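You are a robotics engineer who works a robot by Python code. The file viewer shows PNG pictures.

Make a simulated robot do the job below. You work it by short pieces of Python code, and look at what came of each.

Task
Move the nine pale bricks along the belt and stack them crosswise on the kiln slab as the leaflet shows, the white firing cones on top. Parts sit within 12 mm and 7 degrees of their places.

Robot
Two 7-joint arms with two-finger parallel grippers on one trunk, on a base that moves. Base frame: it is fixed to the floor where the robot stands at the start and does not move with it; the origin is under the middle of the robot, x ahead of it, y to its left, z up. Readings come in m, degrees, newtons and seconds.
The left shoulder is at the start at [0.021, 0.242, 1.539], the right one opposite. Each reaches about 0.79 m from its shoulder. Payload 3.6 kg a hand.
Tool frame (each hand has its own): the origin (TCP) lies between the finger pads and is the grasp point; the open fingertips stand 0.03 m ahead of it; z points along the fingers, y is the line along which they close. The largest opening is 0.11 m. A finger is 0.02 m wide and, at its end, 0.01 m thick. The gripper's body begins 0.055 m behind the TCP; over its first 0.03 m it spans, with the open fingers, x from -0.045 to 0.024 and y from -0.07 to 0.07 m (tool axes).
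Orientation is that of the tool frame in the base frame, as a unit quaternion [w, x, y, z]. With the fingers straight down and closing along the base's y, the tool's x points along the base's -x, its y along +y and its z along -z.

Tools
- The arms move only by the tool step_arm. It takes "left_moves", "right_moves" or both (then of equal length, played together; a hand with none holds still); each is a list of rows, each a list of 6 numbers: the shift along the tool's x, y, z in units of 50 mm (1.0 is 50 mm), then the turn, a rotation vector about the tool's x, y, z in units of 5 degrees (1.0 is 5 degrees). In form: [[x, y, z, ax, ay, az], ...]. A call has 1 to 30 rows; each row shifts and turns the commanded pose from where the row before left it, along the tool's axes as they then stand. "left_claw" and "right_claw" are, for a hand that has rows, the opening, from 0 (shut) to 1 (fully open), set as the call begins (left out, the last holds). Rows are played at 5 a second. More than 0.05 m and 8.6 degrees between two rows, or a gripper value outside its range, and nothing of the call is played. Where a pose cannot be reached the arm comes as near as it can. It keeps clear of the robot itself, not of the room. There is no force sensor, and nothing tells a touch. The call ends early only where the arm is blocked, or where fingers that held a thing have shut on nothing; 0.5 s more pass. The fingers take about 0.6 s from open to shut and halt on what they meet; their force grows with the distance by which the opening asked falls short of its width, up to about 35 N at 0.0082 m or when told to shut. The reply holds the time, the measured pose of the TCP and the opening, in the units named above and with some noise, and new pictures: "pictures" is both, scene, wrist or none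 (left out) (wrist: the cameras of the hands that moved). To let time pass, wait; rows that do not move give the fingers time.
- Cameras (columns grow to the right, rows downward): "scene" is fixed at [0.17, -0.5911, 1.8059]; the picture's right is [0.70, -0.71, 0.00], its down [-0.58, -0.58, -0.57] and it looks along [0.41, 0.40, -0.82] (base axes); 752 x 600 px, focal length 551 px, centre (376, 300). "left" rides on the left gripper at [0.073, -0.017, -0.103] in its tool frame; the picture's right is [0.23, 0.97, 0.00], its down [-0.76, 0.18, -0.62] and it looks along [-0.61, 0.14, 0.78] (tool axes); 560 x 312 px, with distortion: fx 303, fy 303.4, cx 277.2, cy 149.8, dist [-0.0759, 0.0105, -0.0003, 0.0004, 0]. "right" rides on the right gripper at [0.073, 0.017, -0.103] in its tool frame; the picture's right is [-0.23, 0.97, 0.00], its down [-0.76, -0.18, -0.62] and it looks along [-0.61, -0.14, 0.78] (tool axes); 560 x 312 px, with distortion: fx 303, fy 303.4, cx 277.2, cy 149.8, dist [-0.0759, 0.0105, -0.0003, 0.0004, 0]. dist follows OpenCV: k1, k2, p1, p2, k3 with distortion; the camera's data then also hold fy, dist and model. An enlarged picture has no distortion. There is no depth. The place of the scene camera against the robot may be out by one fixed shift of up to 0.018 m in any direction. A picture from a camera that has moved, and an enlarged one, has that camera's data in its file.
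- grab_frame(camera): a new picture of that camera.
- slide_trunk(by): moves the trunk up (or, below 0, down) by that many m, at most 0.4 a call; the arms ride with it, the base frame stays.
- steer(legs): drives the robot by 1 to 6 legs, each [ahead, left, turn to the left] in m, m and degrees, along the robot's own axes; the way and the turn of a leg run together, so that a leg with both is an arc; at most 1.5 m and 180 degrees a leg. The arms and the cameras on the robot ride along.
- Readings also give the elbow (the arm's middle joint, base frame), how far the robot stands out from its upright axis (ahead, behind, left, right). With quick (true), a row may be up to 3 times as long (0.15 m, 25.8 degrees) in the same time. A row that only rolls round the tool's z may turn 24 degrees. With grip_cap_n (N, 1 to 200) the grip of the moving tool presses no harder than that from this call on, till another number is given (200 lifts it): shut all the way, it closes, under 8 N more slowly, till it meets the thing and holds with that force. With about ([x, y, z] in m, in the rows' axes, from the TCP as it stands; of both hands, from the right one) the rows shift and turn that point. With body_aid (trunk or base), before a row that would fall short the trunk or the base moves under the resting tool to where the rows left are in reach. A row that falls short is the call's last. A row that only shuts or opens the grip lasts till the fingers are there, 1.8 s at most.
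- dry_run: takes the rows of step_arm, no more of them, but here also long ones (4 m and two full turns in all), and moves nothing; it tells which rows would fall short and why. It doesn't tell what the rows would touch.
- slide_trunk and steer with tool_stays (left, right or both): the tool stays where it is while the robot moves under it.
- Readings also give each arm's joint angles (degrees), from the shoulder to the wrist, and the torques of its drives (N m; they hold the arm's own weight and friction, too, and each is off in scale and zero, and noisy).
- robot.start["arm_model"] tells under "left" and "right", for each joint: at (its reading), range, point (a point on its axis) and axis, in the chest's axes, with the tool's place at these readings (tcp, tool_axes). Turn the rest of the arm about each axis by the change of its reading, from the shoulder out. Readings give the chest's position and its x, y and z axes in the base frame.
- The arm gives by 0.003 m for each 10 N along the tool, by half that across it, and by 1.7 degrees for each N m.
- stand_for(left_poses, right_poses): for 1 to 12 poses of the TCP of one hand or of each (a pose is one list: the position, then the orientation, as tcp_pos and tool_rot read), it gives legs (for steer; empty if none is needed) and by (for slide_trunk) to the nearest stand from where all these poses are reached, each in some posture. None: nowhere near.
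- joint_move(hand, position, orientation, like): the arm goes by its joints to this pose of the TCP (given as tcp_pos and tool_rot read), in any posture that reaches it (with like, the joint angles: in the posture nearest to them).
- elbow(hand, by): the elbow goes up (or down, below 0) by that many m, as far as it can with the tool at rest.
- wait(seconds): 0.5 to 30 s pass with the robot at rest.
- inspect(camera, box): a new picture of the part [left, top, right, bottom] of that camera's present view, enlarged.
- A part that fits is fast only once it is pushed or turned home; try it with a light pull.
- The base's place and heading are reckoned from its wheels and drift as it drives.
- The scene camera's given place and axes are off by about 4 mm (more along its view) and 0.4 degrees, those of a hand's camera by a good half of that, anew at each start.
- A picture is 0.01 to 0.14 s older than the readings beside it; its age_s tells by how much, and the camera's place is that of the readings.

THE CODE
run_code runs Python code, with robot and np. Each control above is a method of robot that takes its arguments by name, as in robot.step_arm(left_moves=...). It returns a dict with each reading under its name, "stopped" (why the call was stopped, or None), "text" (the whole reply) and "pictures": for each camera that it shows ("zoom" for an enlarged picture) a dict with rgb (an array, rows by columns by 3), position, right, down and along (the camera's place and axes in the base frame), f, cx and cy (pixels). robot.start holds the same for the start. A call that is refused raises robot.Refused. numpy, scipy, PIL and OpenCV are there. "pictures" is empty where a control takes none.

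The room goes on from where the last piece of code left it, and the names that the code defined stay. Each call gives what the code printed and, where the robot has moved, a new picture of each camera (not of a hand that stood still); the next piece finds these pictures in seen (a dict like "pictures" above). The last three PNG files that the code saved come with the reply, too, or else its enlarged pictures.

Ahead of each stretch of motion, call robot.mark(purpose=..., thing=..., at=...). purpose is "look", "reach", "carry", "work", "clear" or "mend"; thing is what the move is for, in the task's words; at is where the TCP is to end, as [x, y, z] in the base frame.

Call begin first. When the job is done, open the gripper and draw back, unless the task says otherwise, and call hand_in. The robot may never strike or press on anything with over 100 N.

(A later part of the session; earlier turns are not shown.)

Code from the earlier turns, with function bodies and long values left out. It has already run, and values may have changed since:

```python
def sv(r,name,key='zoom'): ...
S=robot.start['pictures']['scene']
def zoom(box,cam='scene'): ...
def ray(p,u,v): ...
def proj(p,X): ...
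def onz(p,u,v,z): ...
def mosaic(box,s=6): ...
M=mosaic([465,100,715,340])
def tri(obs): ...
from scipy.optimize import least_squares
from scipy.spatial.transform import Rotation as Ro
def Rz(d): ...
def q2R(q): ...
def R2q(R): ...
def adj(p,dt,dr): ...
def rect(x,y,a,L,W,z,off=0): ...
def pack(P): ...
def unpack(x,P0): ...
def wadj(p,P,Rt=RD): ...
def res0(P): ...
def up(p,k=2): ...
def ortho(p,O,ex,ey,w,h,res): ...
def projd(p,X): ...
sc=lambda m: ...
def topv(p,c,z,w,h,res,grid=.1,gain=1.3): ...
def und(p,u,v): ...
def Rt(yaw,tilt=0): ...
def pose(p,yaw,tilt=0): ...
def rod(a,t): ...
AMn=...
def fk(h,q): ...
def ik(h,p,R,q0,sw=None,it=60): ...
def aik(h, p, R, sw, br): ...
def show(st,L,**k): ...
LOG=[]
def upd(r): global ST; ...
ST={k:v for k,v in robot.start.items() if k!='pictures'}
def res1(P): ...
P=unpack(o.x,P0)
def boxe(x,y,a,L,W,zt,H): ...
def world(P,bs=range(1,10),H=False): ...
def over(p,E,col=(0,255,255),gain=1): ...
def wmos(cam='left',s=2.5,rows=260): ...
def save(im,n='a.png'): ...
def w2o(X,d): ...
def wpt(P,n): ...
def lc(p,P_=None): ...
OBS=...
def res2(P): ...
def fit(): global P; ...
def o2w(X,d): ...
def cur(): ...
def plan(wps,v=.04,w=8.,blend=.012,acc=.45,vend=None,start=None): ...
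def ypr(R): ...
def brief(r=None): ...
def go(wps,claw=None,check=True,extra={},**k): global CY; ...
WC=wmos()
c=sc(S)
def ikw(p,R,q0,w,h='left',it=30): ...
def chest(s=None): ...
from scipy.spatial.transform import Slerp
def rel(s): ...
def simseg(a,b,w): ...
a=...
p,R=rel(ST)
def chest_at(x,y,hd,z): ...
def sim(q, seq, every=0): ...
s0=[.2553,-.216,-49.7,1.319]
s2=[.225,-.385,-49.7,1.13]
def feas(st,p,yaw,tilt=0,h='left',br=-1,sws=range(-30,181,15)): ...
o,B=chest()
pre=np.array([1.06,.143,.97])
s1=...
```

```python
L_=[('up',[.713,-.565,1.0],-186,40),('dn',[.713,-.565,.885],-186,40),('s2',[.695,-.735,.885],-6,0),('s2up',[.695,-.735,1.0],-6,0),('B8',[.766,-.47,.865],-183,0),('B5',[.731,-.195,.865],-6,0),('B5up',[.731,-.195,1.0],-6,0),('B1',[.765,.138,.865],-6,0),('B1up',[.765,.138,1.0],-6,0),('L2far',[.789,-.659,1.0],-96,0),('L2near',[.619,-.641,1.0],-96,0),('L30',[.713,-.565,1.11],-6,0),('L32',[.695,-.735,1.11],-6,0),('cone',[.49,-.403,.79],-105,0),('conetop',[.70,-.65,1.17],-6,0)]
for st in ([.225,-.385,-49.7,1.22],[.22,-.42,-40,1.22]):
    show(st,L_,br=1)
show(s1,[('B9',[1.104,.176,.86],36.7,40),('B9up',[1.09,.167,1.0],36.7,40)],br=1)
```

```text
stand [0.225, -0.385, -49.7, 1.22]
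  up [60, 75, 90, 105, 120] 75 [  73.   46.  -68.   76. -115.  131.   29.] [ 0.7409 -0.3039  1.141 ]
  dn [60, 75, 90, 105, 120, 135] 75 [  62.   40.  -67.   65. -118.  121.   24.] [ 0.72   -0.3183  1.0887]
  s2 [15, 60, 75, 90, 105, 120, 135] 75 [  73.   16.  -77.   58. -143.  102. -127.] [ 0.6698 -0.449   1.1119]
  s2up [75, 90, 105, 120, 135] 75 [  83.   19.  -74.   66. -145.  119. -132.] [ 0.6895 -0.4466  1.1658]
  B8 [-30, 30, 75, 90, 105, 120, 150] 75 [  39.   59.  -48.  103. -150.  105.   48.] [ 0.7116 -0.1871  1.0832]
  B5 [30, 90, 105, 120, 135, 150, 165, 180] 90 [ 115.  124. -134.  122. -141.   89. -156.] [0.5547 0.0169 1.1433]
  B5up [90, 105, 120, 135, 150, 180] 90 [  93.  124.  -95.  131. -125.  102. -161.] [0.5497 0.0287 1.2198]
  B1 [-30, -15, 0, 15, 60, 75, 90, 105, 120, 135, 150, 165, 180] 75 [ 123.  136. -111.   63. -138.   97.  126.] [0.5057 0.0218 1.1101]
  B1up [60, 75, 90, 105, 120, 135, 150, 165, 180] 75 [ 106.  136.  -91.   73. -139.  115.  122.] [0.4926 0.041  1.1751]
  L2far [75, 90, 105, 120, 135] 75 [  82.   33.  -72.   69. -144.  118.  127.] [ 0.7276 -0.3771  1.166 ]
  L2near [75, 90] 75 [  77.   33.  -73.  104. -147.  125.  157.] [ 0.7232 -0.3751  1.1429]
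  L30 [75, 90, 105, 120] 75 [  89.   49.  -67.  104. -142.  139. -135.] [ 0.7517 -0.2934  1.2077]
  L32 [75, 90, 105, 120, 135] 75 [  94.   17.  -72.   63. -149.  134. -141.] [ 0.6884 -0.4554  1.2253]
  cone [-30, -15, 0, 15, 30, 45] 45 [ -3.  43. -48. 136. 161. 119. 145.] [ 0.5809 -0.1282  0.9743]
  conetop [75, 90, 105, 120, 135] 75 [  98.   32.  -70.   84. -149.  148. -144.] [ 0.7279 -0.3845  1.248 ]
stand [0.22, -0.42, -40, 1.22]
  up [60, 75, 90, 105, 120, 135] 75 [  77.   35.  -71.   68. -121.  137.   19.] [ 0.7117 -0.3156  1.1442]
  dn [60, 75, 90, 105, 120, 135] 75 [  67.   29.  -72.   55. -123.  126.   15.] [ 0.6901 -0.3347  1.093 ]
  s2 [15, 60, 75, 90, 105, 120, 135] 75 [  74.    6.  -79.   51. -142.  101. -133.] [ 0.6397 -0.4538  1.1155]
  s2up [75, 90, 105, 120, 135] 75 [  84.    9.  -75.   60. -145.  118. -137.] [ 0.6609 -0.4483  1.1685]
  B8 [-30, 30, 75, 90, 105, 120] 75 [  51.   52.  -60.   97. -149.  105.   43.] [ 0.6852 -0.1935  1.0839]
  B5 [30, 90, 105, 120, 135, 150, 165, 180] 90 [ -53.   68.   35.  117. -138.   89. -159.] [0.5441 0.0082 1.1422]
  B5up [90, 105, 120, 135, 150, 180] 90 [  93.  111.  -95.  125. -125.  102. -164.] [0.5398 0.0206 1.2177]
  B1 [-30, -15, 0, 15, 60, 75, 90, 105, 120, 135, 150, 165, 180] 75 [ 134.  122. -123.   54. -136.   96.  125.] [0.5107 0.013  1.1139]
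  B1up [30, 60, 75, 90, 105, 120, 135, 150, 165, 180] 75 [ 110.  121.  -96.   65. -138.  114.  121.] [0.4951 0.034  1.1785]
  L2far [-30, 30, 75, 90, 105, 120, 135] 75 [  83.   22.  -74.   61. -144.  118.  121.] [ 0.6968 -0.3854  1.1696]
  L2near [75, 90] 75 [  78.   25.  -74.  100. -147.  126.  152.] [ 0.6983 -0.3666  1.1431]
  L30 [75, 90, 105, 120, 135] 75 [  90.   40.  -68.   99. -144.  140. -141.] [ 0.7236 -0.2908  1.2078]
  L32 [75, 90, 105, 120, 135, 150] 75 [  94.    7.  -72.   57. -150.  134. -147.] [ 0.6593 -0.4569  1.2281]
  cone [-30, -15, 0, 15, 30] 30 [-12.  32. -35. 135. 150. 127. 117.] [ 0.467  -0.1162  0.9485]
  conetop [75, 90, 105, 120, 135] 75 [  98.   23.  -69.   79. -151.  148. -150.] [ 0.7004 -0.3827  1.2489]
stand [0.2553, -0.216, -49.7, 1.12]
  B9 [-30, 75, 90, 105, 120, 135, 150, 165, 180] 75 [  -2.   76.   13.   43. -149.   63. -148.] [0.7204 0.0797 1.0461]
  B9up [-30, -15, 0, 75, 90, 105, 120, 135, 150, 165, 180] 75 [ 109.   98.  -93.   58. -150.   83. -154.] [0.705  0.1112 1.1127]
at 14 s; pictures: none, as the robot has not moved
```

```python
cs=sc(a if isinstance(a,dict) else M)
ca=sc(dict(S,f=1376.9,cx=-159.,cy=500.))
bl,br_=onz(ca,78,304,.768),onz(ca,422,580,.768);print(bl,br_)
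for z in(1.0,1.02,1.04):
    tl,tr=onz(ca,240,22,z),onz(ca,667,291,z);print(tl,tr,np.linalg.norm(tl-tr),np.linalg.norm(bl-br_))
T=38
qt=aik('left',B.T@(pre-o),B.T@Rt(36.6,T),45,-1)[0]
s1=[.2553,-.216,-49.7,1.11];s1u=[.2553,-.216,-49.7,1.24]
def wt(x,y,z,yaw): return [x+.117*np.cos(np.radians(yaw)),y+.117*np.sin(np.radians(yaw)),z,yaw,T]
qa=sim(qt,[(s0,[*pre,36.7,T]),(s1,[*pre,36.7,T]),(s1,[1.104,.176,.86,36.7,T]),(s1,[1.095,.17,.885,36.7,T]),(s1u,[1.095,.17,1.015,36.7,T]),(s1u,wt(.80,-.08,1.0,-40)),(s1u,wt(.80,-.34,1.0,-120))])
for s2 in([.225,-.385,-49.7,1.24],[.22,-.42,-40,1.24]):
    print(s2)
    q=sim(qa,[(s1u,wt(.80,-.34,1.0,-120)),(s2,[.71,-.61,1.0,-120,T])]+[(s2,x) for x in [[.71,-.6,.92,-165,T],[.713,-.565,.885,-186,T],[.73,-.567,.94,-186,T],[.766,-.47,.93,-183,0],[.766,-.47,.865,-183,0],[.766,-.47,1.0,-183,0],[.704,-.65,1.0,-6,0],[.704,-.65,.885,-6,0],[.714,-.362,.865,-6,0],[.714,-.362,1.0,-6,0],[.695,-.735,1.0,-6,0],[.695,-.735,.885,-6,0],[.722,-.278,.865,-6,0],[.722,-.278,1.0,-6,0],[.789,-.659,1.0,-96,0],[.74,-.11,.93,-6,0],[.74,-.11,1.0,-6,0],[.619,-.641,1.0,-96,0],[.765,.138,.865,-6,0],[.765,.138,1.0,-6,0],[.8,-.25,1.05,-6,0],[.713,-.565,1.1,-6,0]]])
```

```text
[ 0.9695 -0.5113  0.768 ]
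[ 1.2008 -0.0917  1.    ] [ 1.1551 -0.5256  1.    ] 0.43639032066203665 0.4194409703352311
[ 1.1746 -0.1042  1.02  ] [ 1.1301 -0.5272  1.02  ] 0.42532964342782503 0.4194409703352311
[ 1.1485 -0.1167  1.04  ] [ 1.1051 -0.5287  1.04  ] 0.4142689661936134 0.4194409703352311
[ 1.06   0.143  0.97  36.7   38.   ] [   2.   65.   52.   72.   56. -109.   71.] el [0.705 0.078 0.995] minz 0.995 margin 51 D 0.521 err 0.0000
[ 1.104  0.176  0.86  36.7   38.   ] [ 12.  68.  28.  42.  49. -73.  57.] el [0.725 0.059 1.007] minz 0.994 margin 40 D 0.582 err 0.0000
[ 1.095  0.17   0.885 36.7   38.   ] [  5.  67.  37.  51.  50. -82.  61.] el [0.715 0.071 1.003] minz 1.003 margin 40 D 0.568 err 0.0000
[ 1.095  0.17   1.015 36.7   38.   ] [  8.  68.  32.  48.  50. -81.  61.] el [0.714 0.072 1.138] minz 1.003 margin 46 D 0.572 err 0.0000
[  0.8896  -0.1552   1.     -40.      38.    ] [-19.  44.  40. 122.  79. -94.  36.] el [0.605 0.101 1.035] minz 1.035 margin 22 D 0.343 err 0.0000
[   0.7415   -0.4413    1.     -120.       38.    ] [  35.   40.  -20.  102.  109. -105.   -6.] el [ 0.713 -0.085  1.043] minz 1.035 margin 21 D 0.422 err 0.0000
[0.225, -0.385, -49.7, 1.24]
[   0.71   -0.61    1.   -120.     38.  ] [  35.   40.  -20.  103.  109. -104.   -6.] el [ 0.683 -0.254  1.043] minz 1.043 margin 41 D 0.421 err 0.0001
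[   0.71   -0.6     0.92 -165.     38.  ] [  45.   31.  -30.   72.  128. -130.  -46.] el [ 0.68  -0.319  1.047] minz 1.041 margin 34 D 0.520 err 0.0000
[   0.713   -0.565    0.885 -186.      38.   ] [  47.   30.  -35.   63.  134. -144.  -60.] el [ 0.679 -0.33   1.05 ] minz 1.047 margin 20 D 0.541 err 0.0000
[   0.73    -0.567    0.94  -186.      38.   ] [  54.   34.  -42.   65.  146. -148.  -53.] el [ 0.703 -0.328  1.084] minz 1.050 margin 16 D 0.537 err 0.0000
[   0.766   -0.47     0.93  -183.       0.   ] [  28.   49.  -22.  107.  106. -136.  -54.] el [ 0.683 -0.201  1.053] minz 1.053 margin 16 D 0.405 err 0.0000
[   0.766   -0.47     0.865 -183.       0.   ] [  20.   41.  -18.  101.   90. -128.  -67.] el [ 0.651 -0.207  1.015] minz 1.015 margin 28 D 0.428 err 0.0000
[   0.766   -0.47     1.    -183.       0.   ] [  40.   56.  -28.  111.  123. -142.  -43.] el [ 0.714 -0.199  1.103] minz 1.015 margin 22 D 0.390 err 0.0000
[ 0.704 -0.65   1.    -6.     0.   ] [  76.   35.  -72.   88.  116. -120.  135.] el [ 0.726 -0.363  1.163] minz 1.103 margin 22 D 0.471 err 0.0000
[ 0.704 -0.65   0.885 -6.     0.   ] [  63.   31.  -70.   80.   97. -106.  122.] el [ 0.702 -0.362  1.101] minz 1.101 margin 37 D 0.497 err 0.0001
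[ 0.714 -0.362  0.865 -6.     0.   ] [ 38.  82. -69. 121.  86. -77. 109.] el [ 0.703 -0.104  1.185] minz 1.100 margin 23 D 0.345 err 0.0001
[ 0.714 -0.362  1.    -6.     0.   ] [ 50.  92. -58. 132. 113. -97. 115.] el [ 0.691 -0.078  1.24 ] minz 1.185 margin 12 D 0.297 err 0.0001
[ 0.695 -0.735  1.    -6.     0.   ] [  75.   16.  -63.   64.  108. -125.  129.] el [ 0.676 -0.449  1.151] minz 1.143 margin 12 D 0.539 err 0.0000
[ 0.695 -0.735  0.885 -6.     0.   ] [  65.   12.  -64.   54.   90. -107.  114.] el [ 0.649 -0.45   1.101] minz 1.101 margin 35 D 0.561 err 0.0001
[ 0.722 -0.278  0.865 -6.     0.   ] [ 21.  96. -63. 123.  82. -58.  96.] el [ 0.684 -0.069  1.251] minz 1.080 margin 21 D 0.338 err 0.0001
[ 0.722 -0.278  1.    -6.     0.   ] [ 28. 116. -52. 134. 108. -66.  89.] el [ 0.641 -0.052  1.351] minz 1.251 margin 10 D 0.288 err 0.0001
[  0.789  -0.659   1.    -96.      0.   ] [  61.   19.  -30.   68.  100. -149.   35.] el [ 0.677 -0.409  1.097] minz 1.092 margin 10 D 0.531 err 0.0001
[ 0.74 -0.11  0.93 -6.    0.  ] [ -46.   35.   62.  118.  106. -128.   68.] el [ 0.476 -0.001  1.072] minz 1.072 margin 11 D 0.358 err 0.0001
[ 0.74 -0.11  1.   -6.    0.  ] [ -57.   41.   74.  122.  121. -131.   76.] el [0.491 0.025 1.128] minz 1.072 margin 9 D 0.342 err 0.0000
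[  0.619  -0.641   1.    -96.      0.   ] [-67. 153.  56. 103. 123. -74.  42.] el [ 0.712 -0.397  1.315] minz 1.128 margin -6 D 0.421 err 0.0001
[ 0.765  0.138  0.865 -6.     0.   ] [ -46.   42.   72.   60.   92. -103.    3.] el [0.511 0.005 1.095] minz 1.090 margin -6 D 0.549 err 0.0001
[ 0.765  0.138  1.    -6.     0.   ] [ -64.   44.   88.   72.  112. -121.   20.] el [0.496 0.034 1.16 ] minz 1.095 margin 2 D 0.520 err 0.0001
[ 0.8  -0.25  1.05 -6.    0.  ] [ -80.   73.   86.  118.  126. -112.   91.] el [ 0.63  -0.016  1.231] minz 1.160 margin -14 D 0.362 err 0.0001
[ 0.713 -0.565  1.1   -6.     0.   ] [ -78.  128.   89.  105.  134. -115.  135.] el [ 0.75  -0.279  1.269] minz 1.231 margin -15 D 0.411 err 0.0000
[0.22, -0.42, -40, 1.24]
[   0.71   -0.61    1.   -120.     38.  ] [  42.   32.  -27.   97.  110. -109.   -9.] el [ 0.654 -0.265  1.043] minz 1.042 margin 42 D 0.443 err 0.0000
[   0.71   -0.6     0.92 -165.     38.  ] [  51.   22.  -35.   64.  128. -134.  -49.] el [ 0.655 -0.334  1.056] minz 1.042 margin 30 D 0.541 err 0.0000
[   0.713   -0.565    0.885 -186.      38.   ] [  53.   20.  -40.   54.  132. -148.  -63.] el [ 0.653 -0.349  1.06 ] minz 1.056 margin 16 D 0.562 err 0.0000
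[   0.73    -0.567    0.94  -186.      38.   ] [  61.   24.  -47.   55.  146. -152.  -56.] el [ 0.676 -0.345  1.094] minz 1.060 margin 12 D 0.558 err 0.0000
[   0.766   -0.47     0.93  -183.       0.   ] [  36.   39.  -27.  101.  105. -142.  -58.] el [ 0.648 -0.218  1.04 ] minz 1.040 margin 12 D 0.428 err 0.0000
[   0.766   -0.47     0.865 -183.       0.   ] [  28.   33.  -22.   95.   87. -132.  -73.] el [ 0.615 -0.228  1.005] minz 1.005 margin 22 D 0.450 err 0.0000
[   0.766   -0.47     1.    -183.       0.   ] [  48.   47.  -35.  104.  123. -147.  -46.] el [ 0.682 -0.21   1.093] minz 1.005 margin 17 D 0.414 err 0.0000
[ 0.704 -0.65   1.    -6.     0.   ] [  79.   26.  -75.   83.  115. -118.  128.] el [ 0.699 -0.361  1.168] minz 1.093 margin 17 D 0.487 err 0.0000
[ 0.704 -0.65   0.885 -6.     0.   ] [  66.   23.  -75.   75.   97. -105.  116.] el [ 0.675 -0.363  1.105] minz 1.105 margin 44 D 0.512 err 0.0001
[ 0.714 -0.362  0.865 -6.     0.   ] [ 46.  73. -72. 116.  90. -85. 103.] el [ 0.662 -0.097  1.158] minz 1.103 margin 28 D 0.368 err 0.0001
[ 0.714 -0.362  1.    -6.     0.   ] [  61.   80.  -65.  126.  115. -106.  112.] el [ 0.66  -0.078  1.207] minz 1.158 margin 18 D 0.323 err 0.0001
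[ 0.695 -0.735  1.    -6.     0.   ] [  79.    8.  -71.   58.  109. -119.  121.] el [ 0.653 -0.449  1.168] minz 1.158 margin 18 D 0.552 err 0.0001
[ 0.695 -0.735  0.885 -6.     0.   ] [  70.    3.  -72.   47.   93. -102.  107.] el [ 0.625 -0.457  1.117] minz 1.117 margin 26 D 0.574 err 0.0001
[ 0.722 -0.278  0.865 -6.     0.   ] [ 38.  87. -69. 117.  89. -71.  89.] el [ 0.635 -0.048  1.208] minz 1.096 margin 26 D 0.362 err 0.0001
[ 0.722 -0.278  1.    -6.     0.   ] [ 47.  98. -58. 128. 113. -90.  92.] el [ 0.608 -0.023  1.265] minz 1.208 margin 16 D 0.316 err 0.0001
[  0.789  -0.659   1.    -96.      0.   ] [  71.   16.  -50.   60.  101. -131.   23.] el [ 0.674 -0.399  1.136] minz 1.126 margin 16 D 0.549 err 0.0001
[ 0.74 -0.11  0.93 -6.    0.  ] [ 23. 115. -70. 112. 112. -44.  43.] el [ 0.58  -0.023  1.345] minz 1.113 margin 25 D 0.383 err 0.0000
[ 0.74 -0.11  1.   -6.    0.  ] [ 27. 125. -66. 116. 124. -52.  39.] el [ 0.547 -0.025  1.388] minz 1.345 margin 22 D 0.367 err 0.0000
[  0.619  -0.641   1.    -96.      0.   ] [-66. 162.  55.  99. 126. -70.  34.] el [ 0.681 -0.394  1.327] minz 1.278 margin -15 D 0.434 err 0.0001
[ 0.765  0.138  0.865 -6.     0.   ] [ -33.   54.   59.   51.   90. -101.    0.] el [ 0.517 -0.004  1.101] minz 1.089 margin -15 D 0.567 err 0.0001
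[ 0.765  0.138  1.    -6.     0.   ] [ -50.   58.   80.   65.  108. -125.   19.] el [0.503 0.022 1.151] minz 1.101 margin 16 D 0.539 err 0.0001
[ 0.8  -0.25  1.05 -6.    0.  ] [ -63.   85.   69.  111.  126. -113.   87.] el [ 0.615 -0.027  1.23 ] minz 1.149 margin 3 D 0.390 err 0.0001
[ 0.713 -0.565  1.1   -6.     0.   ] [ -65.  139.   72.  100.  135. -100.  120.] el [ 0.713 -0.277  1.319] minz 1.230 margin 1 D 0.430 err 0.0000
at 14 s; pictures: none, as the robot has not moved
```

```python
robot.mark(purpose='reach',thing='the far pale brick',at=[float(x) for x in pre])
r=upd(robot.joint_move(hand='left',position=[float(x) for x in pre],orientation=R2q(Rt(36.6,T)),like=[float(x) for x in qt]));brief(r);CY=[36.6,T]
if not r['stopped'] and ST['left_joint angles'][1]<80:
    WD=wmos()
    r=upd(robot.slide_trunk(by=-0.2,tool_stays='left'));brief(r);print(ST['right_tcp_pos'],ST['right_elbow'],ST['stands out'],ST['chest axes'])
def wo(d,**k): return [(w2o(A,P[d]),w2o(B,P[d])) for A,B in world(P,**k)]
WE=wmos();save(np.vstack([over(lc(WC),wo('d2'))[:300],over(lc(WD),wo('d2'))[:400],over(lc(WE),wo('d2'))[:400]]))
```

```text
t 16.8 tcp [1.0612 0.1431 0.9699] ypr [36.47 37.88  0.06] w 0.1103 stopped None 
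 q [3.1, 53.7, 32.8, 52.6, 36.5, -70.9, 64.7] tq [3.25, 18.98, 3.84, 4.14, -0.43, 0.18, -0.05] 
 elbow [0.6756, 0.0633, 1.1451] chest [0.2669, -0.2303, 1.3184] base [0.2566, -0.217, -49.8]
t 20.2 tcp [1.0617 0.143  0.9704] ypr [36.55 37.9   0.15] w 0.1103 stopped None 
 q [-0.4, 61.3, 62.2, 75.8, 56.7, -109.6, 67.9] tq [2.21, 20.09, 4.25, 3.92, -0.3, 0.15, -0.06] 
 elbow [0.7097, 0.0651, 0.9863] chest [0.3035, -0.2729, 1.1197] base [0.2566, -0.217, -49.8]
[0.2532, -0.69, 0.6568] [0.1273, -0.4327, 0.7992] [0.419, 0.327, 0.877, 0.378] [[0.6329, -0.7438, -0.2149], [0.7616, 0.6481, -0.0002], [0.1395, -0.1635, 0.9766]]
at 20 s; pictures: scene, right, left, a.png
```

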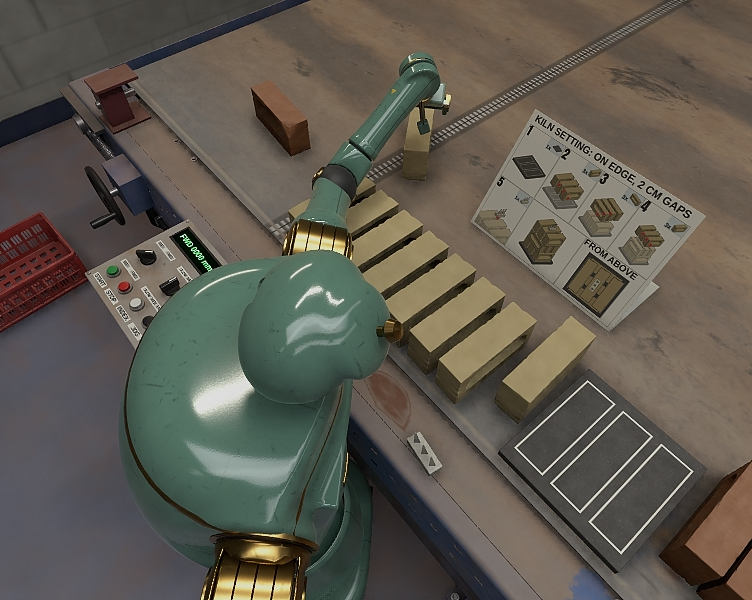

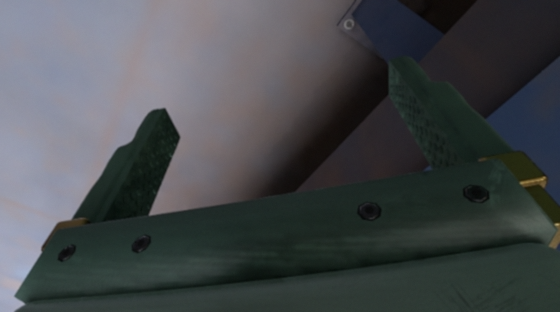

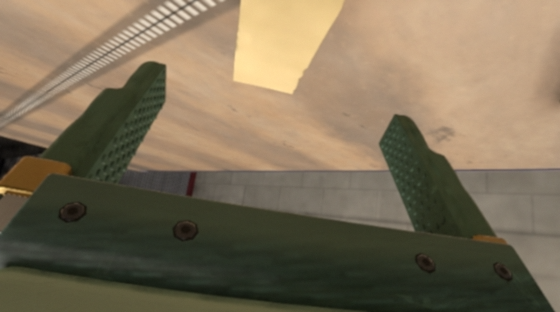

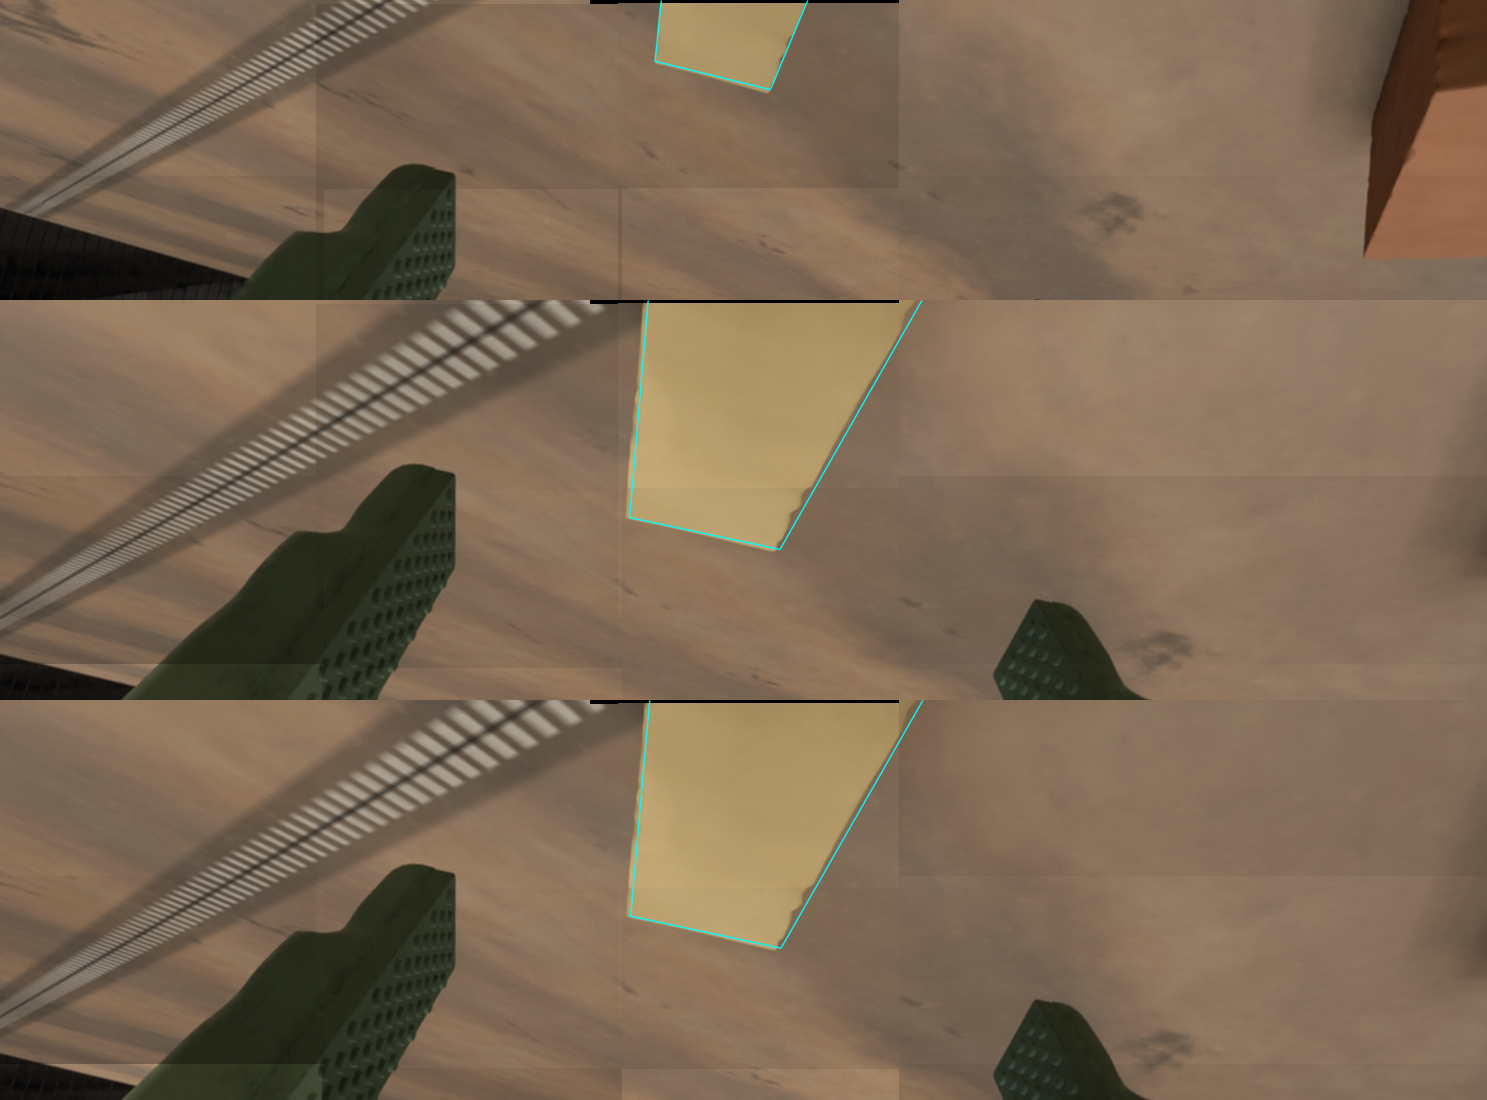

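```python
OBS.append((WC,'d2',[(('b',9,2),(654,63)),(('b',9,1),(769,94))]))
OBS.append((WE,'d2',[(('b',9,2),(627,218)),(('b',9,1),(777,251))]))
import io,contextlib
def qfit():
    with contextlib.redirect_stdout(io.StringIO()): fit()
qfit()
def chest_at(x,y,hd,z):
    dz=max(0,1.539-z);pit=np.interp(dz,[0,.15,.22,.42],[0,0,3.2,12.4]);B=Rz(hd)@Ro.from_euler('y',pit,degrees=True).as_matrix()
    return np.array([x,y,z])+Rz(hd)@[.35*np.sin(np.radians(pit)),0,0],B
def bpose(i,d):
    b=P['b%d'%i];return w2o([b[0],b[1],P['z0'][0]+P['dim'][2]],P[d]),b[2]+P[d][2]
def dirv(a): return np.array([np.cos(np.radians(a)),np.sin(np.radians(a)),0])
c9,a9=bpose(9,'d2');print(c9,a9,P['dim'],P['z0'])
T=35;g=c9-.005*dirv(a9)-[0,0,.007]
def mk(pu,th,at): robot.mark(purpose=pu,thing=th,at=[round(float(x),4) for x in at[:3]])
mk('reach','the far pale brick',g)
go([[*(g-.008*dirv(a9)+[0,0,.04]),a9,T],[*g,a9,T]],claw=.095,v=.03,vend=.3)
WF=wmos();save(over(lc(WF),wo('d2')))
Z=zoom([370,60,495,200]);save(Z['rgb'],'b.png')
```

```text
[1.1121 0.1785 0.866 ] 36.35663610755598 [0.2104 0.0627 0.0972] [0.7689]
rows 7
t 21.9 tcp [1.1068 0.1754 0.8577] ypr [36.58 34.99 -0.18] w 0.0953 stopped None 
 q [9.9, 67.5, 38.7, 41.8, 52.3, -75.0, 52.2] tq [2.78, 21.94, 3.04, 3.81, -0.26, 0.37, -0.08] 
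 elbow [0.7363, 0.0456, 1.0107] chest [0.3035, -0.2728, 1.1199] base [0.2566, -0.217, -49.8]
!! ["left joints allow a turn about the tool's z of: [230.0, -160.0]"]
at 22 s; pictures: scene, left, a.png, b.png
```

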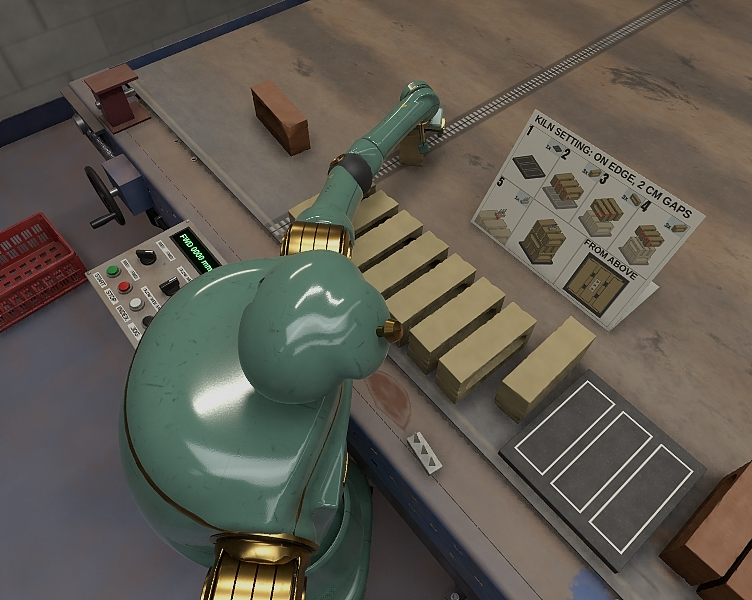

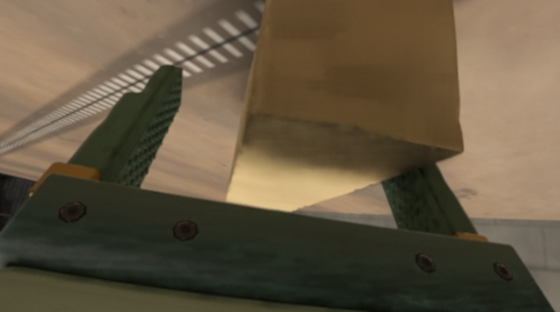

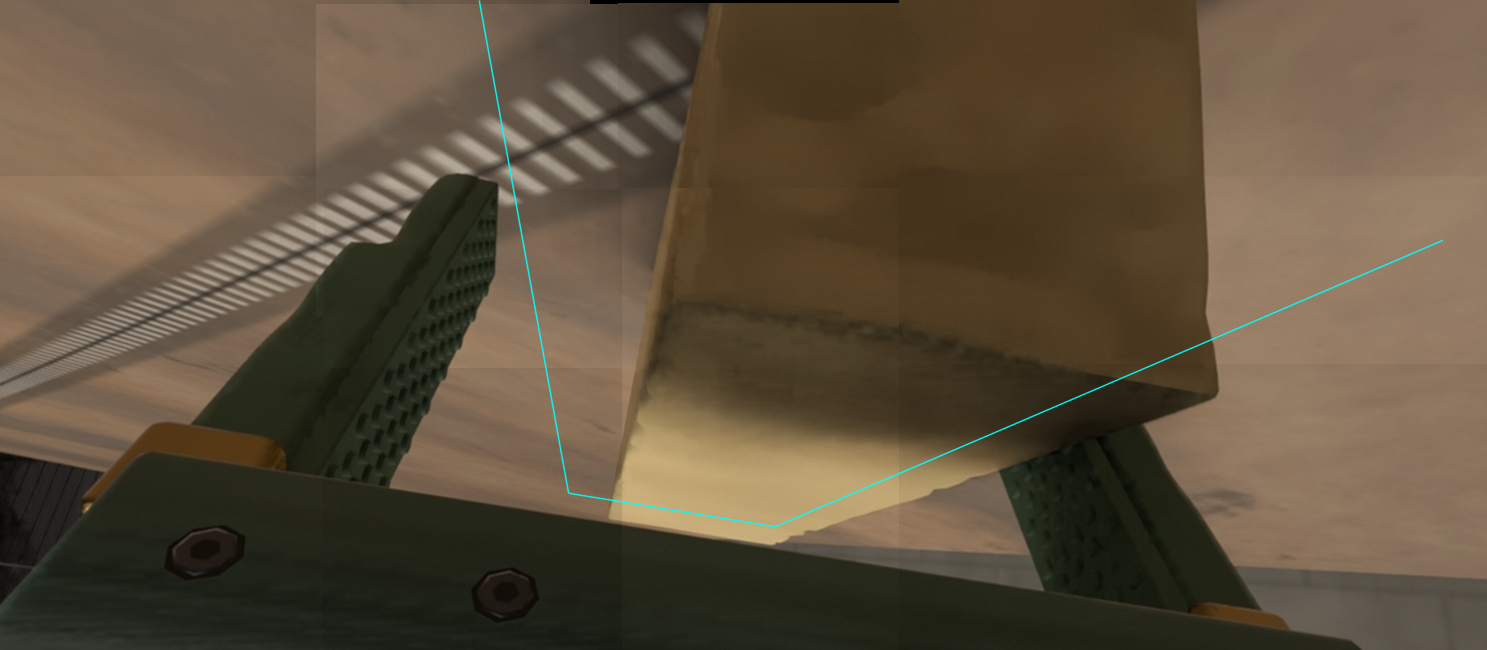

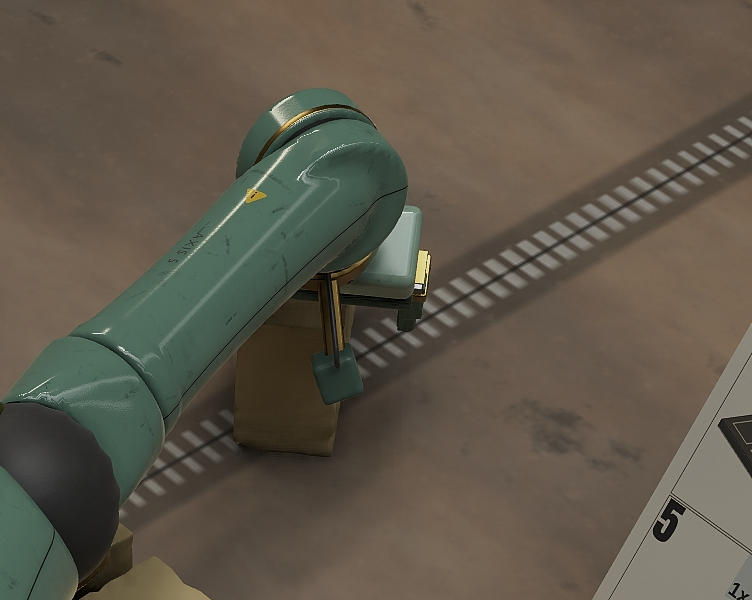

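```python
def fitb(x0,obs,zt=None,free=False):
    L,W,Hh=P['dim'];zt=P['z0'][0]+Hh if zt is None else zt
    def f(x):
        r=[]
        for p,d,ob in obs:
            T_=rect(x[0],x[1],x[2],L,W,zt+(x[3] if free else 0));X=np.vstack([T_,T_-[0,0,Hh]])[[k for k,_ in ob]]
            r.append((proj(sc(p),X) if d is None else proj(lc(p),w2o(X,P[d])))-[u for _,u in ob])
        return np.concatenate(r).ravel()
    o=least_squares(f,list(x0)+([0] if free else []),x_scale='jac');print(o.x,np.round(o.fun,1));return o.x
ob=[(WF,'d2',[(2,(609,518)),(1,(775,545)),(0,(1219,397))]),(Z,None,[(4,(234,448)),(7,(333,457))])]
n9=fitb(P['b9'],ob);fitb(P['b9'],ob,free=True);print(P['b9'])
WG=wmos();save(over(lc(WG),[(w2o(A,P['d2']),w2o(B,P['d2'])) for A,B in boxe(*n9,*P['dim'][:2],.866,.097)]))
MC=mosaic([230,60,750,598],2.5);save(over(sc(MC),world(P)),'b.png')
```

```text
[ 1.1451  0.2112 36.1167] [-1.2  1.4  1.   1.   0.2  2.2  2.   1.5  1.4  2.4]
[ 1.1457  0.2125 35.8123 -0.0008] [-0.3 -0.4  0.8 -0.8 -0.3  0.8  0.2  0.7 -0.5  1.9]
[ 1.1105  0.1709 35.9074]
at 22 s; pictures: a.png, b.png
```

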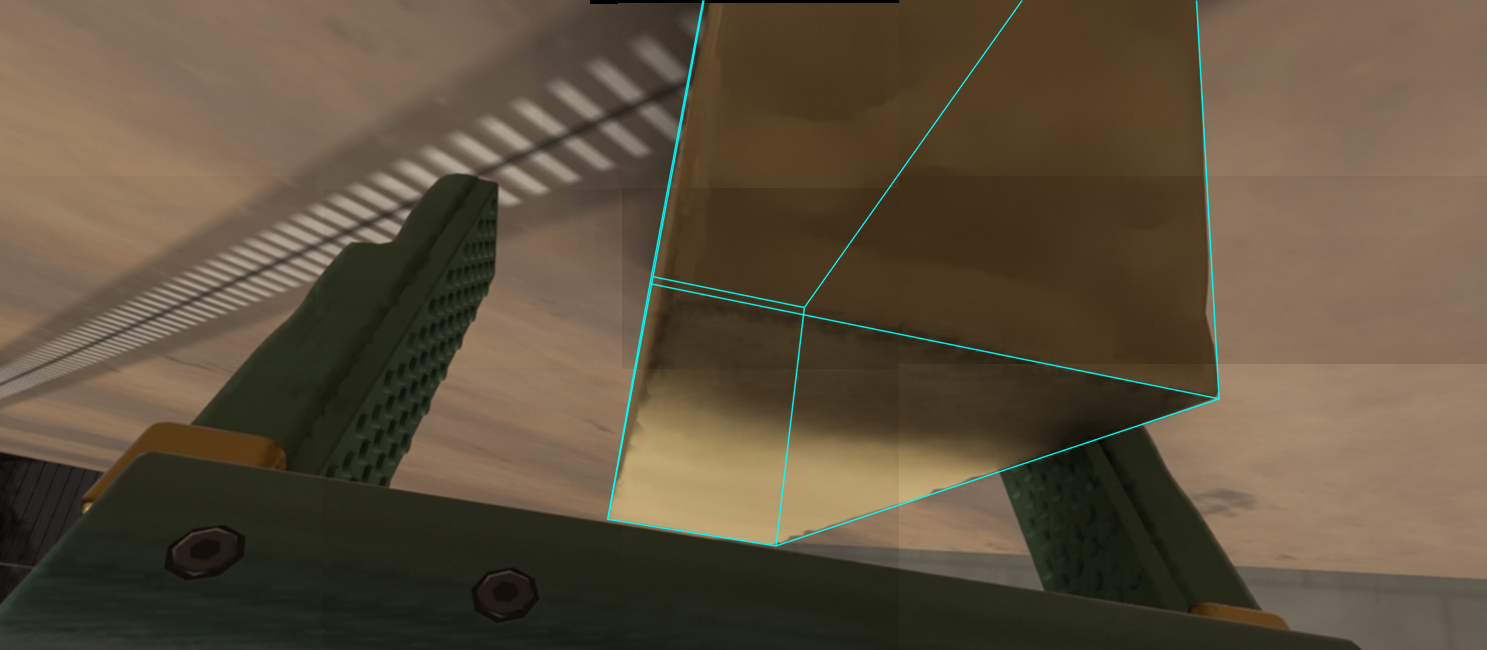

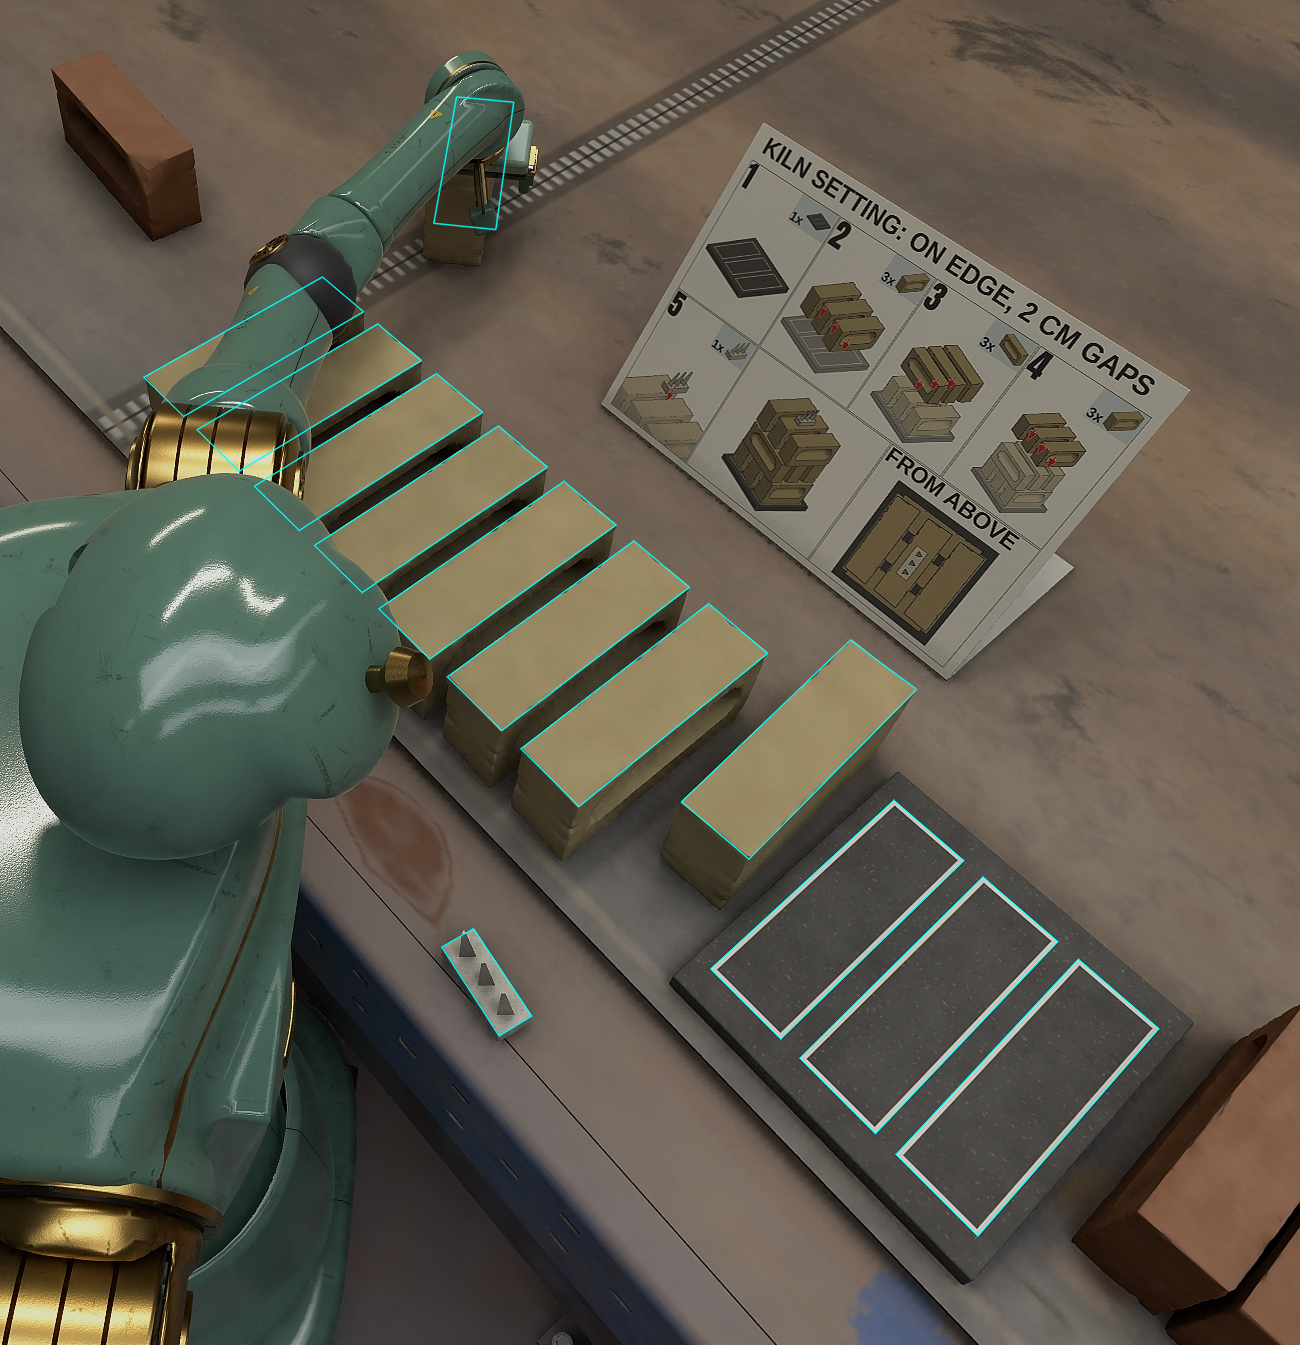

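```python
n9=np.array([1.1454,.2118,36.0]);c9n=w2o([*n9[:2],.866],P['d2']);a9=n9[2]+P['d2'][2]
p,R=cur();e=Rz(a9).T@(c9n-p);print(e)
g0=p+Rz(a9)@[0,e[1],0]
s1=[.2553,-.216,-49.7,1.12];print(chest_at(*s1)[0])
for dr,t in((.06,33),(.08,27),(.10,20),(.13,11)):
    print(dr);g1=g0-dr*dirv(a9);g2=c9n-(dr+.003)*dirv(a9)-[0,0,.006]
    sim(ST['left_joint angles'],[(s1,[*p,a9,35]),(s1,[*g0,a9,35]),(s1,[*g1,a9,35]),(s1,[*g2,a9,t])])
```

```text
[0.0583 0.012  0.0083]
[ 0.3037 -0.2731  1.12  ]
0.06
[ 1.0997  0.185   0.8577 36.4492 35.    ] [  6.  67.  43.  43.  52. -75.  51.] el [0.731 0.052 1.009] minz 1.009 margin 40 D 0.579 err 0.0000
[ 1.0514  0.1494  0.8577 36.4492 35.    ] [ -6.  54.  57.  71.  52. -92.  64.] el [0.681 0.068 0.956] minz 0.956 margin 41 D 0.522 err 0.0001
[ 1.0959  0.1822  0.86   36.4492 33.    ] [  6.  67.  44.  43.  54. -78.  52.] el [0.732 0.052 1.011] minz 0.956 margin 41 D 0.579 err 0.0001
0.08
[ 1.0997  0.185   0.8577 36.4492 35.    ] [  6.  67.  43.  43.  52. -75.  51.] el [0.731 0.052 1.009] minz 1.009 margin 40 D 0.579 err 0.0000
[ 1.0353  0.1375  0.8577 36.4492 35.    ] [ -7.  51.  58.  78.  52. -97.  68.] el [0.667 0.069 0.943] minz 0.943 margin 41 D 0.502 err 0.0001
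[ 1.0798  0.1703  0.86   36.4492 27.    ] [  5.  66.  47.  46.  59. -88.  54.] el [0.729 0.054 1.009] minz 0.943 margin 44 D 0.575 err 0.0001
0.1
[ 1.0997  0.185   0.8577 36.4492 35.    ] [  6.  67.  43.  43.  52. -75.  51.] el [0.731 0.052 1.009] minz 1.009 margin 40 D 0.579 err 0.0000
[ 1.0193  0.1256  0.8577 36.4492 35.    ] [  -8.   48.   59.   85.   53. -101.   71.] el [0.654 0.069 0.931] minz 0.931 margin 41 D 0.483 err 0.0001
[ 1.0637  0.1585  0.86   36.4492 20.    ] [  7.  67.  48.  46.  65. -98.  57.] el [0.731 0.052 1.011] minz 0.931 margin 44 D 0.575 err 0.0001
0.13
[ 1.0997  0.185   0.8577 36.4492 35.    ] [  6.  67.  43.  43.  52. -75.  51.] el [0.731 0.052 1.009] minz 1.009 margin 40 D 0.579 err 0.0000
[ 0.9951  0.1078  0.8577 36.4492 35.    ] [  -9.   43.   60.   93.   54. -107.   75.] el [0.636 0.068 0.916] minz 0.916 margin 41 D 0.455 err 0.0000
[ 1.0396  0.1406  0.86   36.4492 11.    ] [   8.   66.   50.   48.   74. -112.   63.] el [0.731 0.051 1.009] minz 0.916 margin 46 D 0.573 err 0.0000
at 22 s; pictures: none, as the robot has not moved
```

```python
def claw(w,**k):
    r=upd(robot.step_arm(left_moves=[[0]*6],left_claw=w/.11,**k));brief(r);return r
g1=g0-.075*dirv(a9)+[0,0,.002]
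mk('mend','the far pale brick',g0)
go([[*g0,a9,35]],v=.015)
claw(0)
mk('mend','the far pale brick',g1)
go([[*(g0-.01*dirv(a9)+[0,0,.002]),a9,35],[*g1,a9,35]],v=.015)
WF=wmos();Z=zoom([370,90,495,200]);save(Z['rgb'],'b.png')
cc=c9n+cur()[0]-g0;save(over(lc(WF),boxe(*cc[:2],a9,*P['dim'][:2],.866,.097)))
```

```text
rows 3
t 22.8 tcp [1.0999 0.1853 0.8592] ypr [36.62 34.96 -0.3 ] w 0.0953 stopped None 
 q [5.9, 66.6, 43.6, 43.3, 52.4, -75.4, 51.2] tq [2.12, 21.91, 3.37, 3.6, -0.28, 0.4, -0.07] 
 elbow [0.729, 0.0511, 1.0055] chest [0.3035, -0.2728, 1.1199] base [0.2566, -0.217, -49.8]
!! ["left joints allow a turn about the tool's z of: [230.0, -170.0]"]
t 23.9 tcp [1.0989 0.1844 0.8586] ypr [36.75 35.01 -0.23] w 0.0638 stopped None 
 q [5.8, 66.6, 43.9, 43.3, 52.4, -75.5, 51.1] tq [2.95, 19.69, 2.91, 4.78, 0.78, 0.59, -0.09] 
 elbow [0.729, 0.0511, 1.0055] chest [0.303, -0.2736, 1.1199] base [0.2566, -0.2169, -49.8]
!! ["left joints allow a turn about the tool's z of: [230.0, -170.0]"]
rows 7
t 25.6 tcp [1.0439 0.1441 0.8591] ypr [36.34 35.12 -0.14] w 0.0638 stopped None 
 q [-7.5, 52.3, 58.0, 75.7, 52.5, -94.8, 66.3] tq [-0.16, 13.51, 2.88, 3.76, 0.89, -0.71, -0.07] 
 elbow [0.6709, 0.0713, 0.9495] chest [0.3056, -0.2725, 1.1203] base [0.2566, -0.217, -49.8]
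!! ["left joints allow a turn about the tool's z of: [250.0, -210.0]"]
at 26 s; pictures: scene, left, b.png, a.png
```

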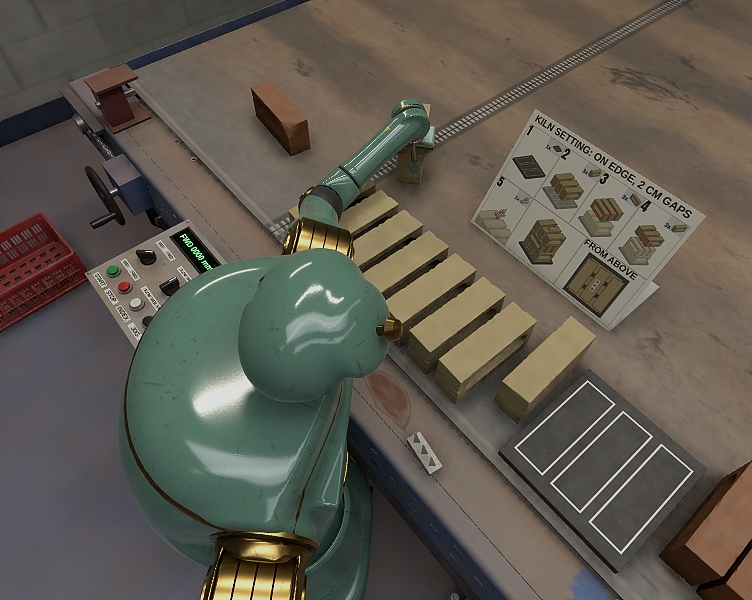

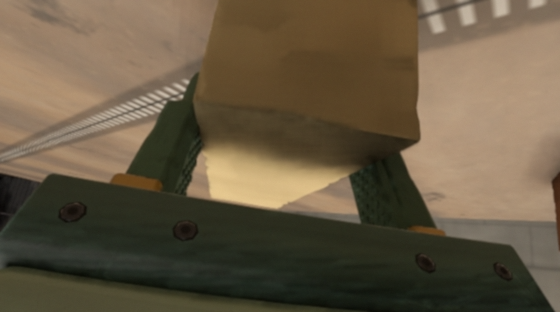

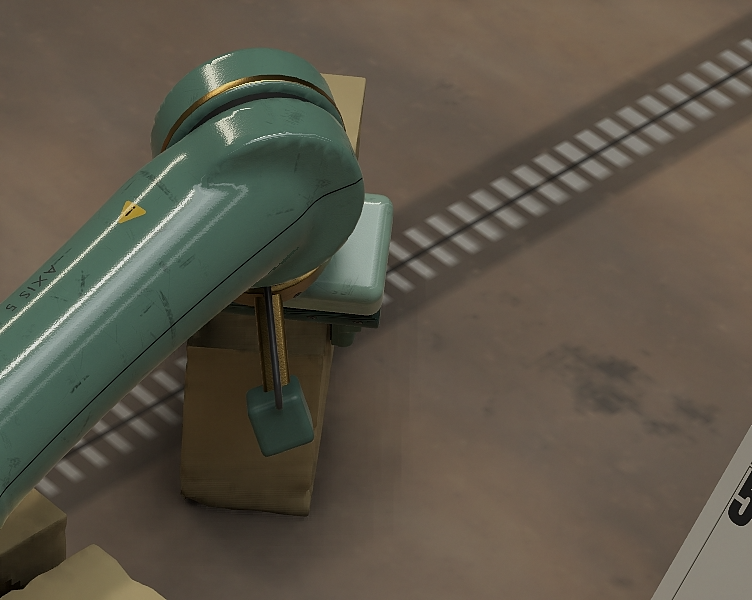

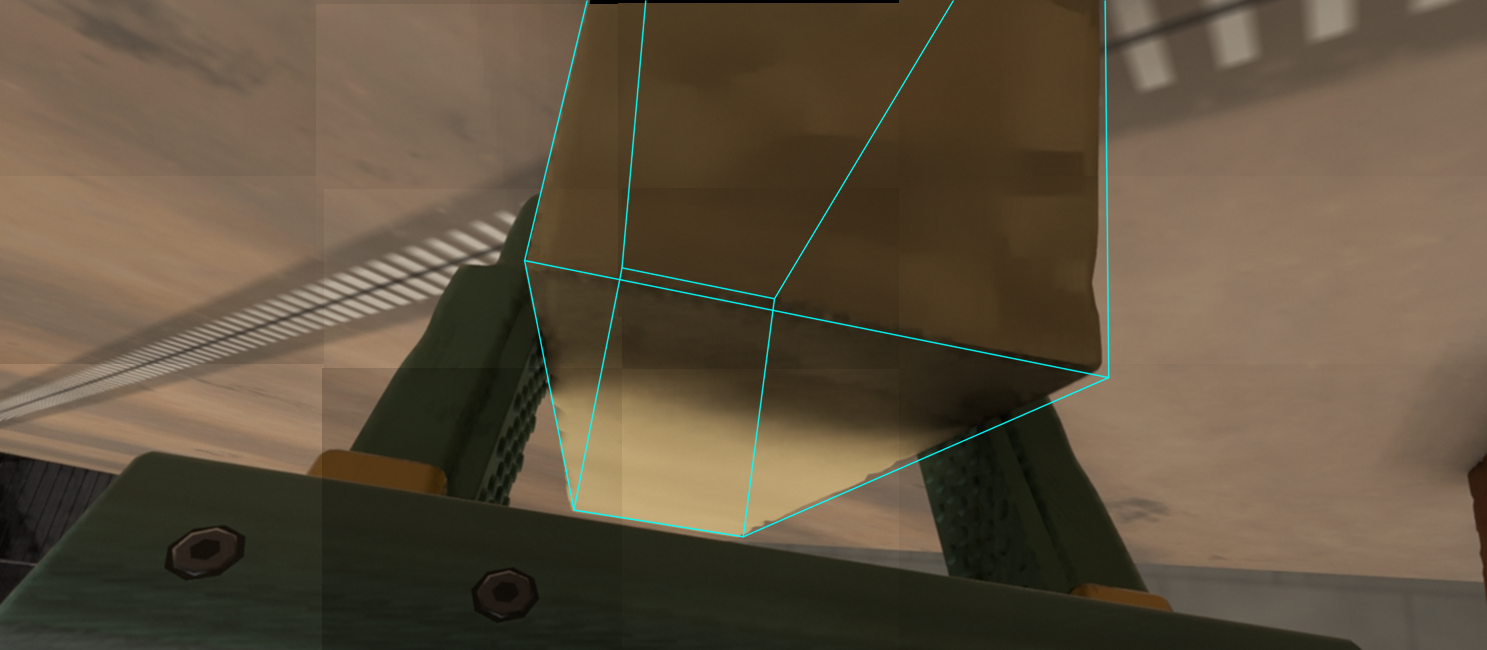

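```python
T=30;g2=np.array([*cc[:2],.866])-.003*dirv(a9)-[0,0,.006]
mk('mend','the far pale brick',g2)
claw(.082)
go([[*g2,a9,T]],v=.025)
WF=wmos();Z=zoom([370,90,495,200]);save(over(sc(Z),boxe(*o2w(cc,P['d2'])[:2],36,*P['dim'][:2],.866,.097)),'b.png')
save(over(lc(WF),boxe(*cc[:2],a9,*P['dim'][:2],.866,.097)))
```

```text
t 26.4 tcp [1.0398 0.1411 0.8592] ypr [35.86 35.03  0.55] w 0.0817 stopped None 
 q [-7.6, 52.0, 57.8, 76.4, 52.5, -95.6, 66.8] tq [1.41, 18.3, 4.71, 3.73, -0.29, 0.18, -0.07] 
 elbow [0.6687, 0.0727, 0.947] chest [0.3032, -0.2744, 1.1199] base [0.2565, -0.2171, -49.8]
!! ["left joints allow a turn about the tool's z of: [250.0, -210.0]"]
rows 5
t 27.7 tcp [1.0884 0.1768 0.86  ] ypr [36.34 30.08 -0.12] w 0.0817 stopped None 
 q [5.1, 66.8, 45.4, 44.9, 57.2, -82.9, 52.7] tq [1.47, 20.6, 3.6, 4.07, -0.26, 0.23, -0.01] 
 elbow [0.7283, 0.0551, 1.0084] chest [0.3035, -0.2742, 1.1199] base [0.2566, -0.217, -49.8]
!! ["left joints allow a turn about the tool's z of: [230.0, -160.0]"]
at 28 s; pictures: scene, left, b.png, a.png
```

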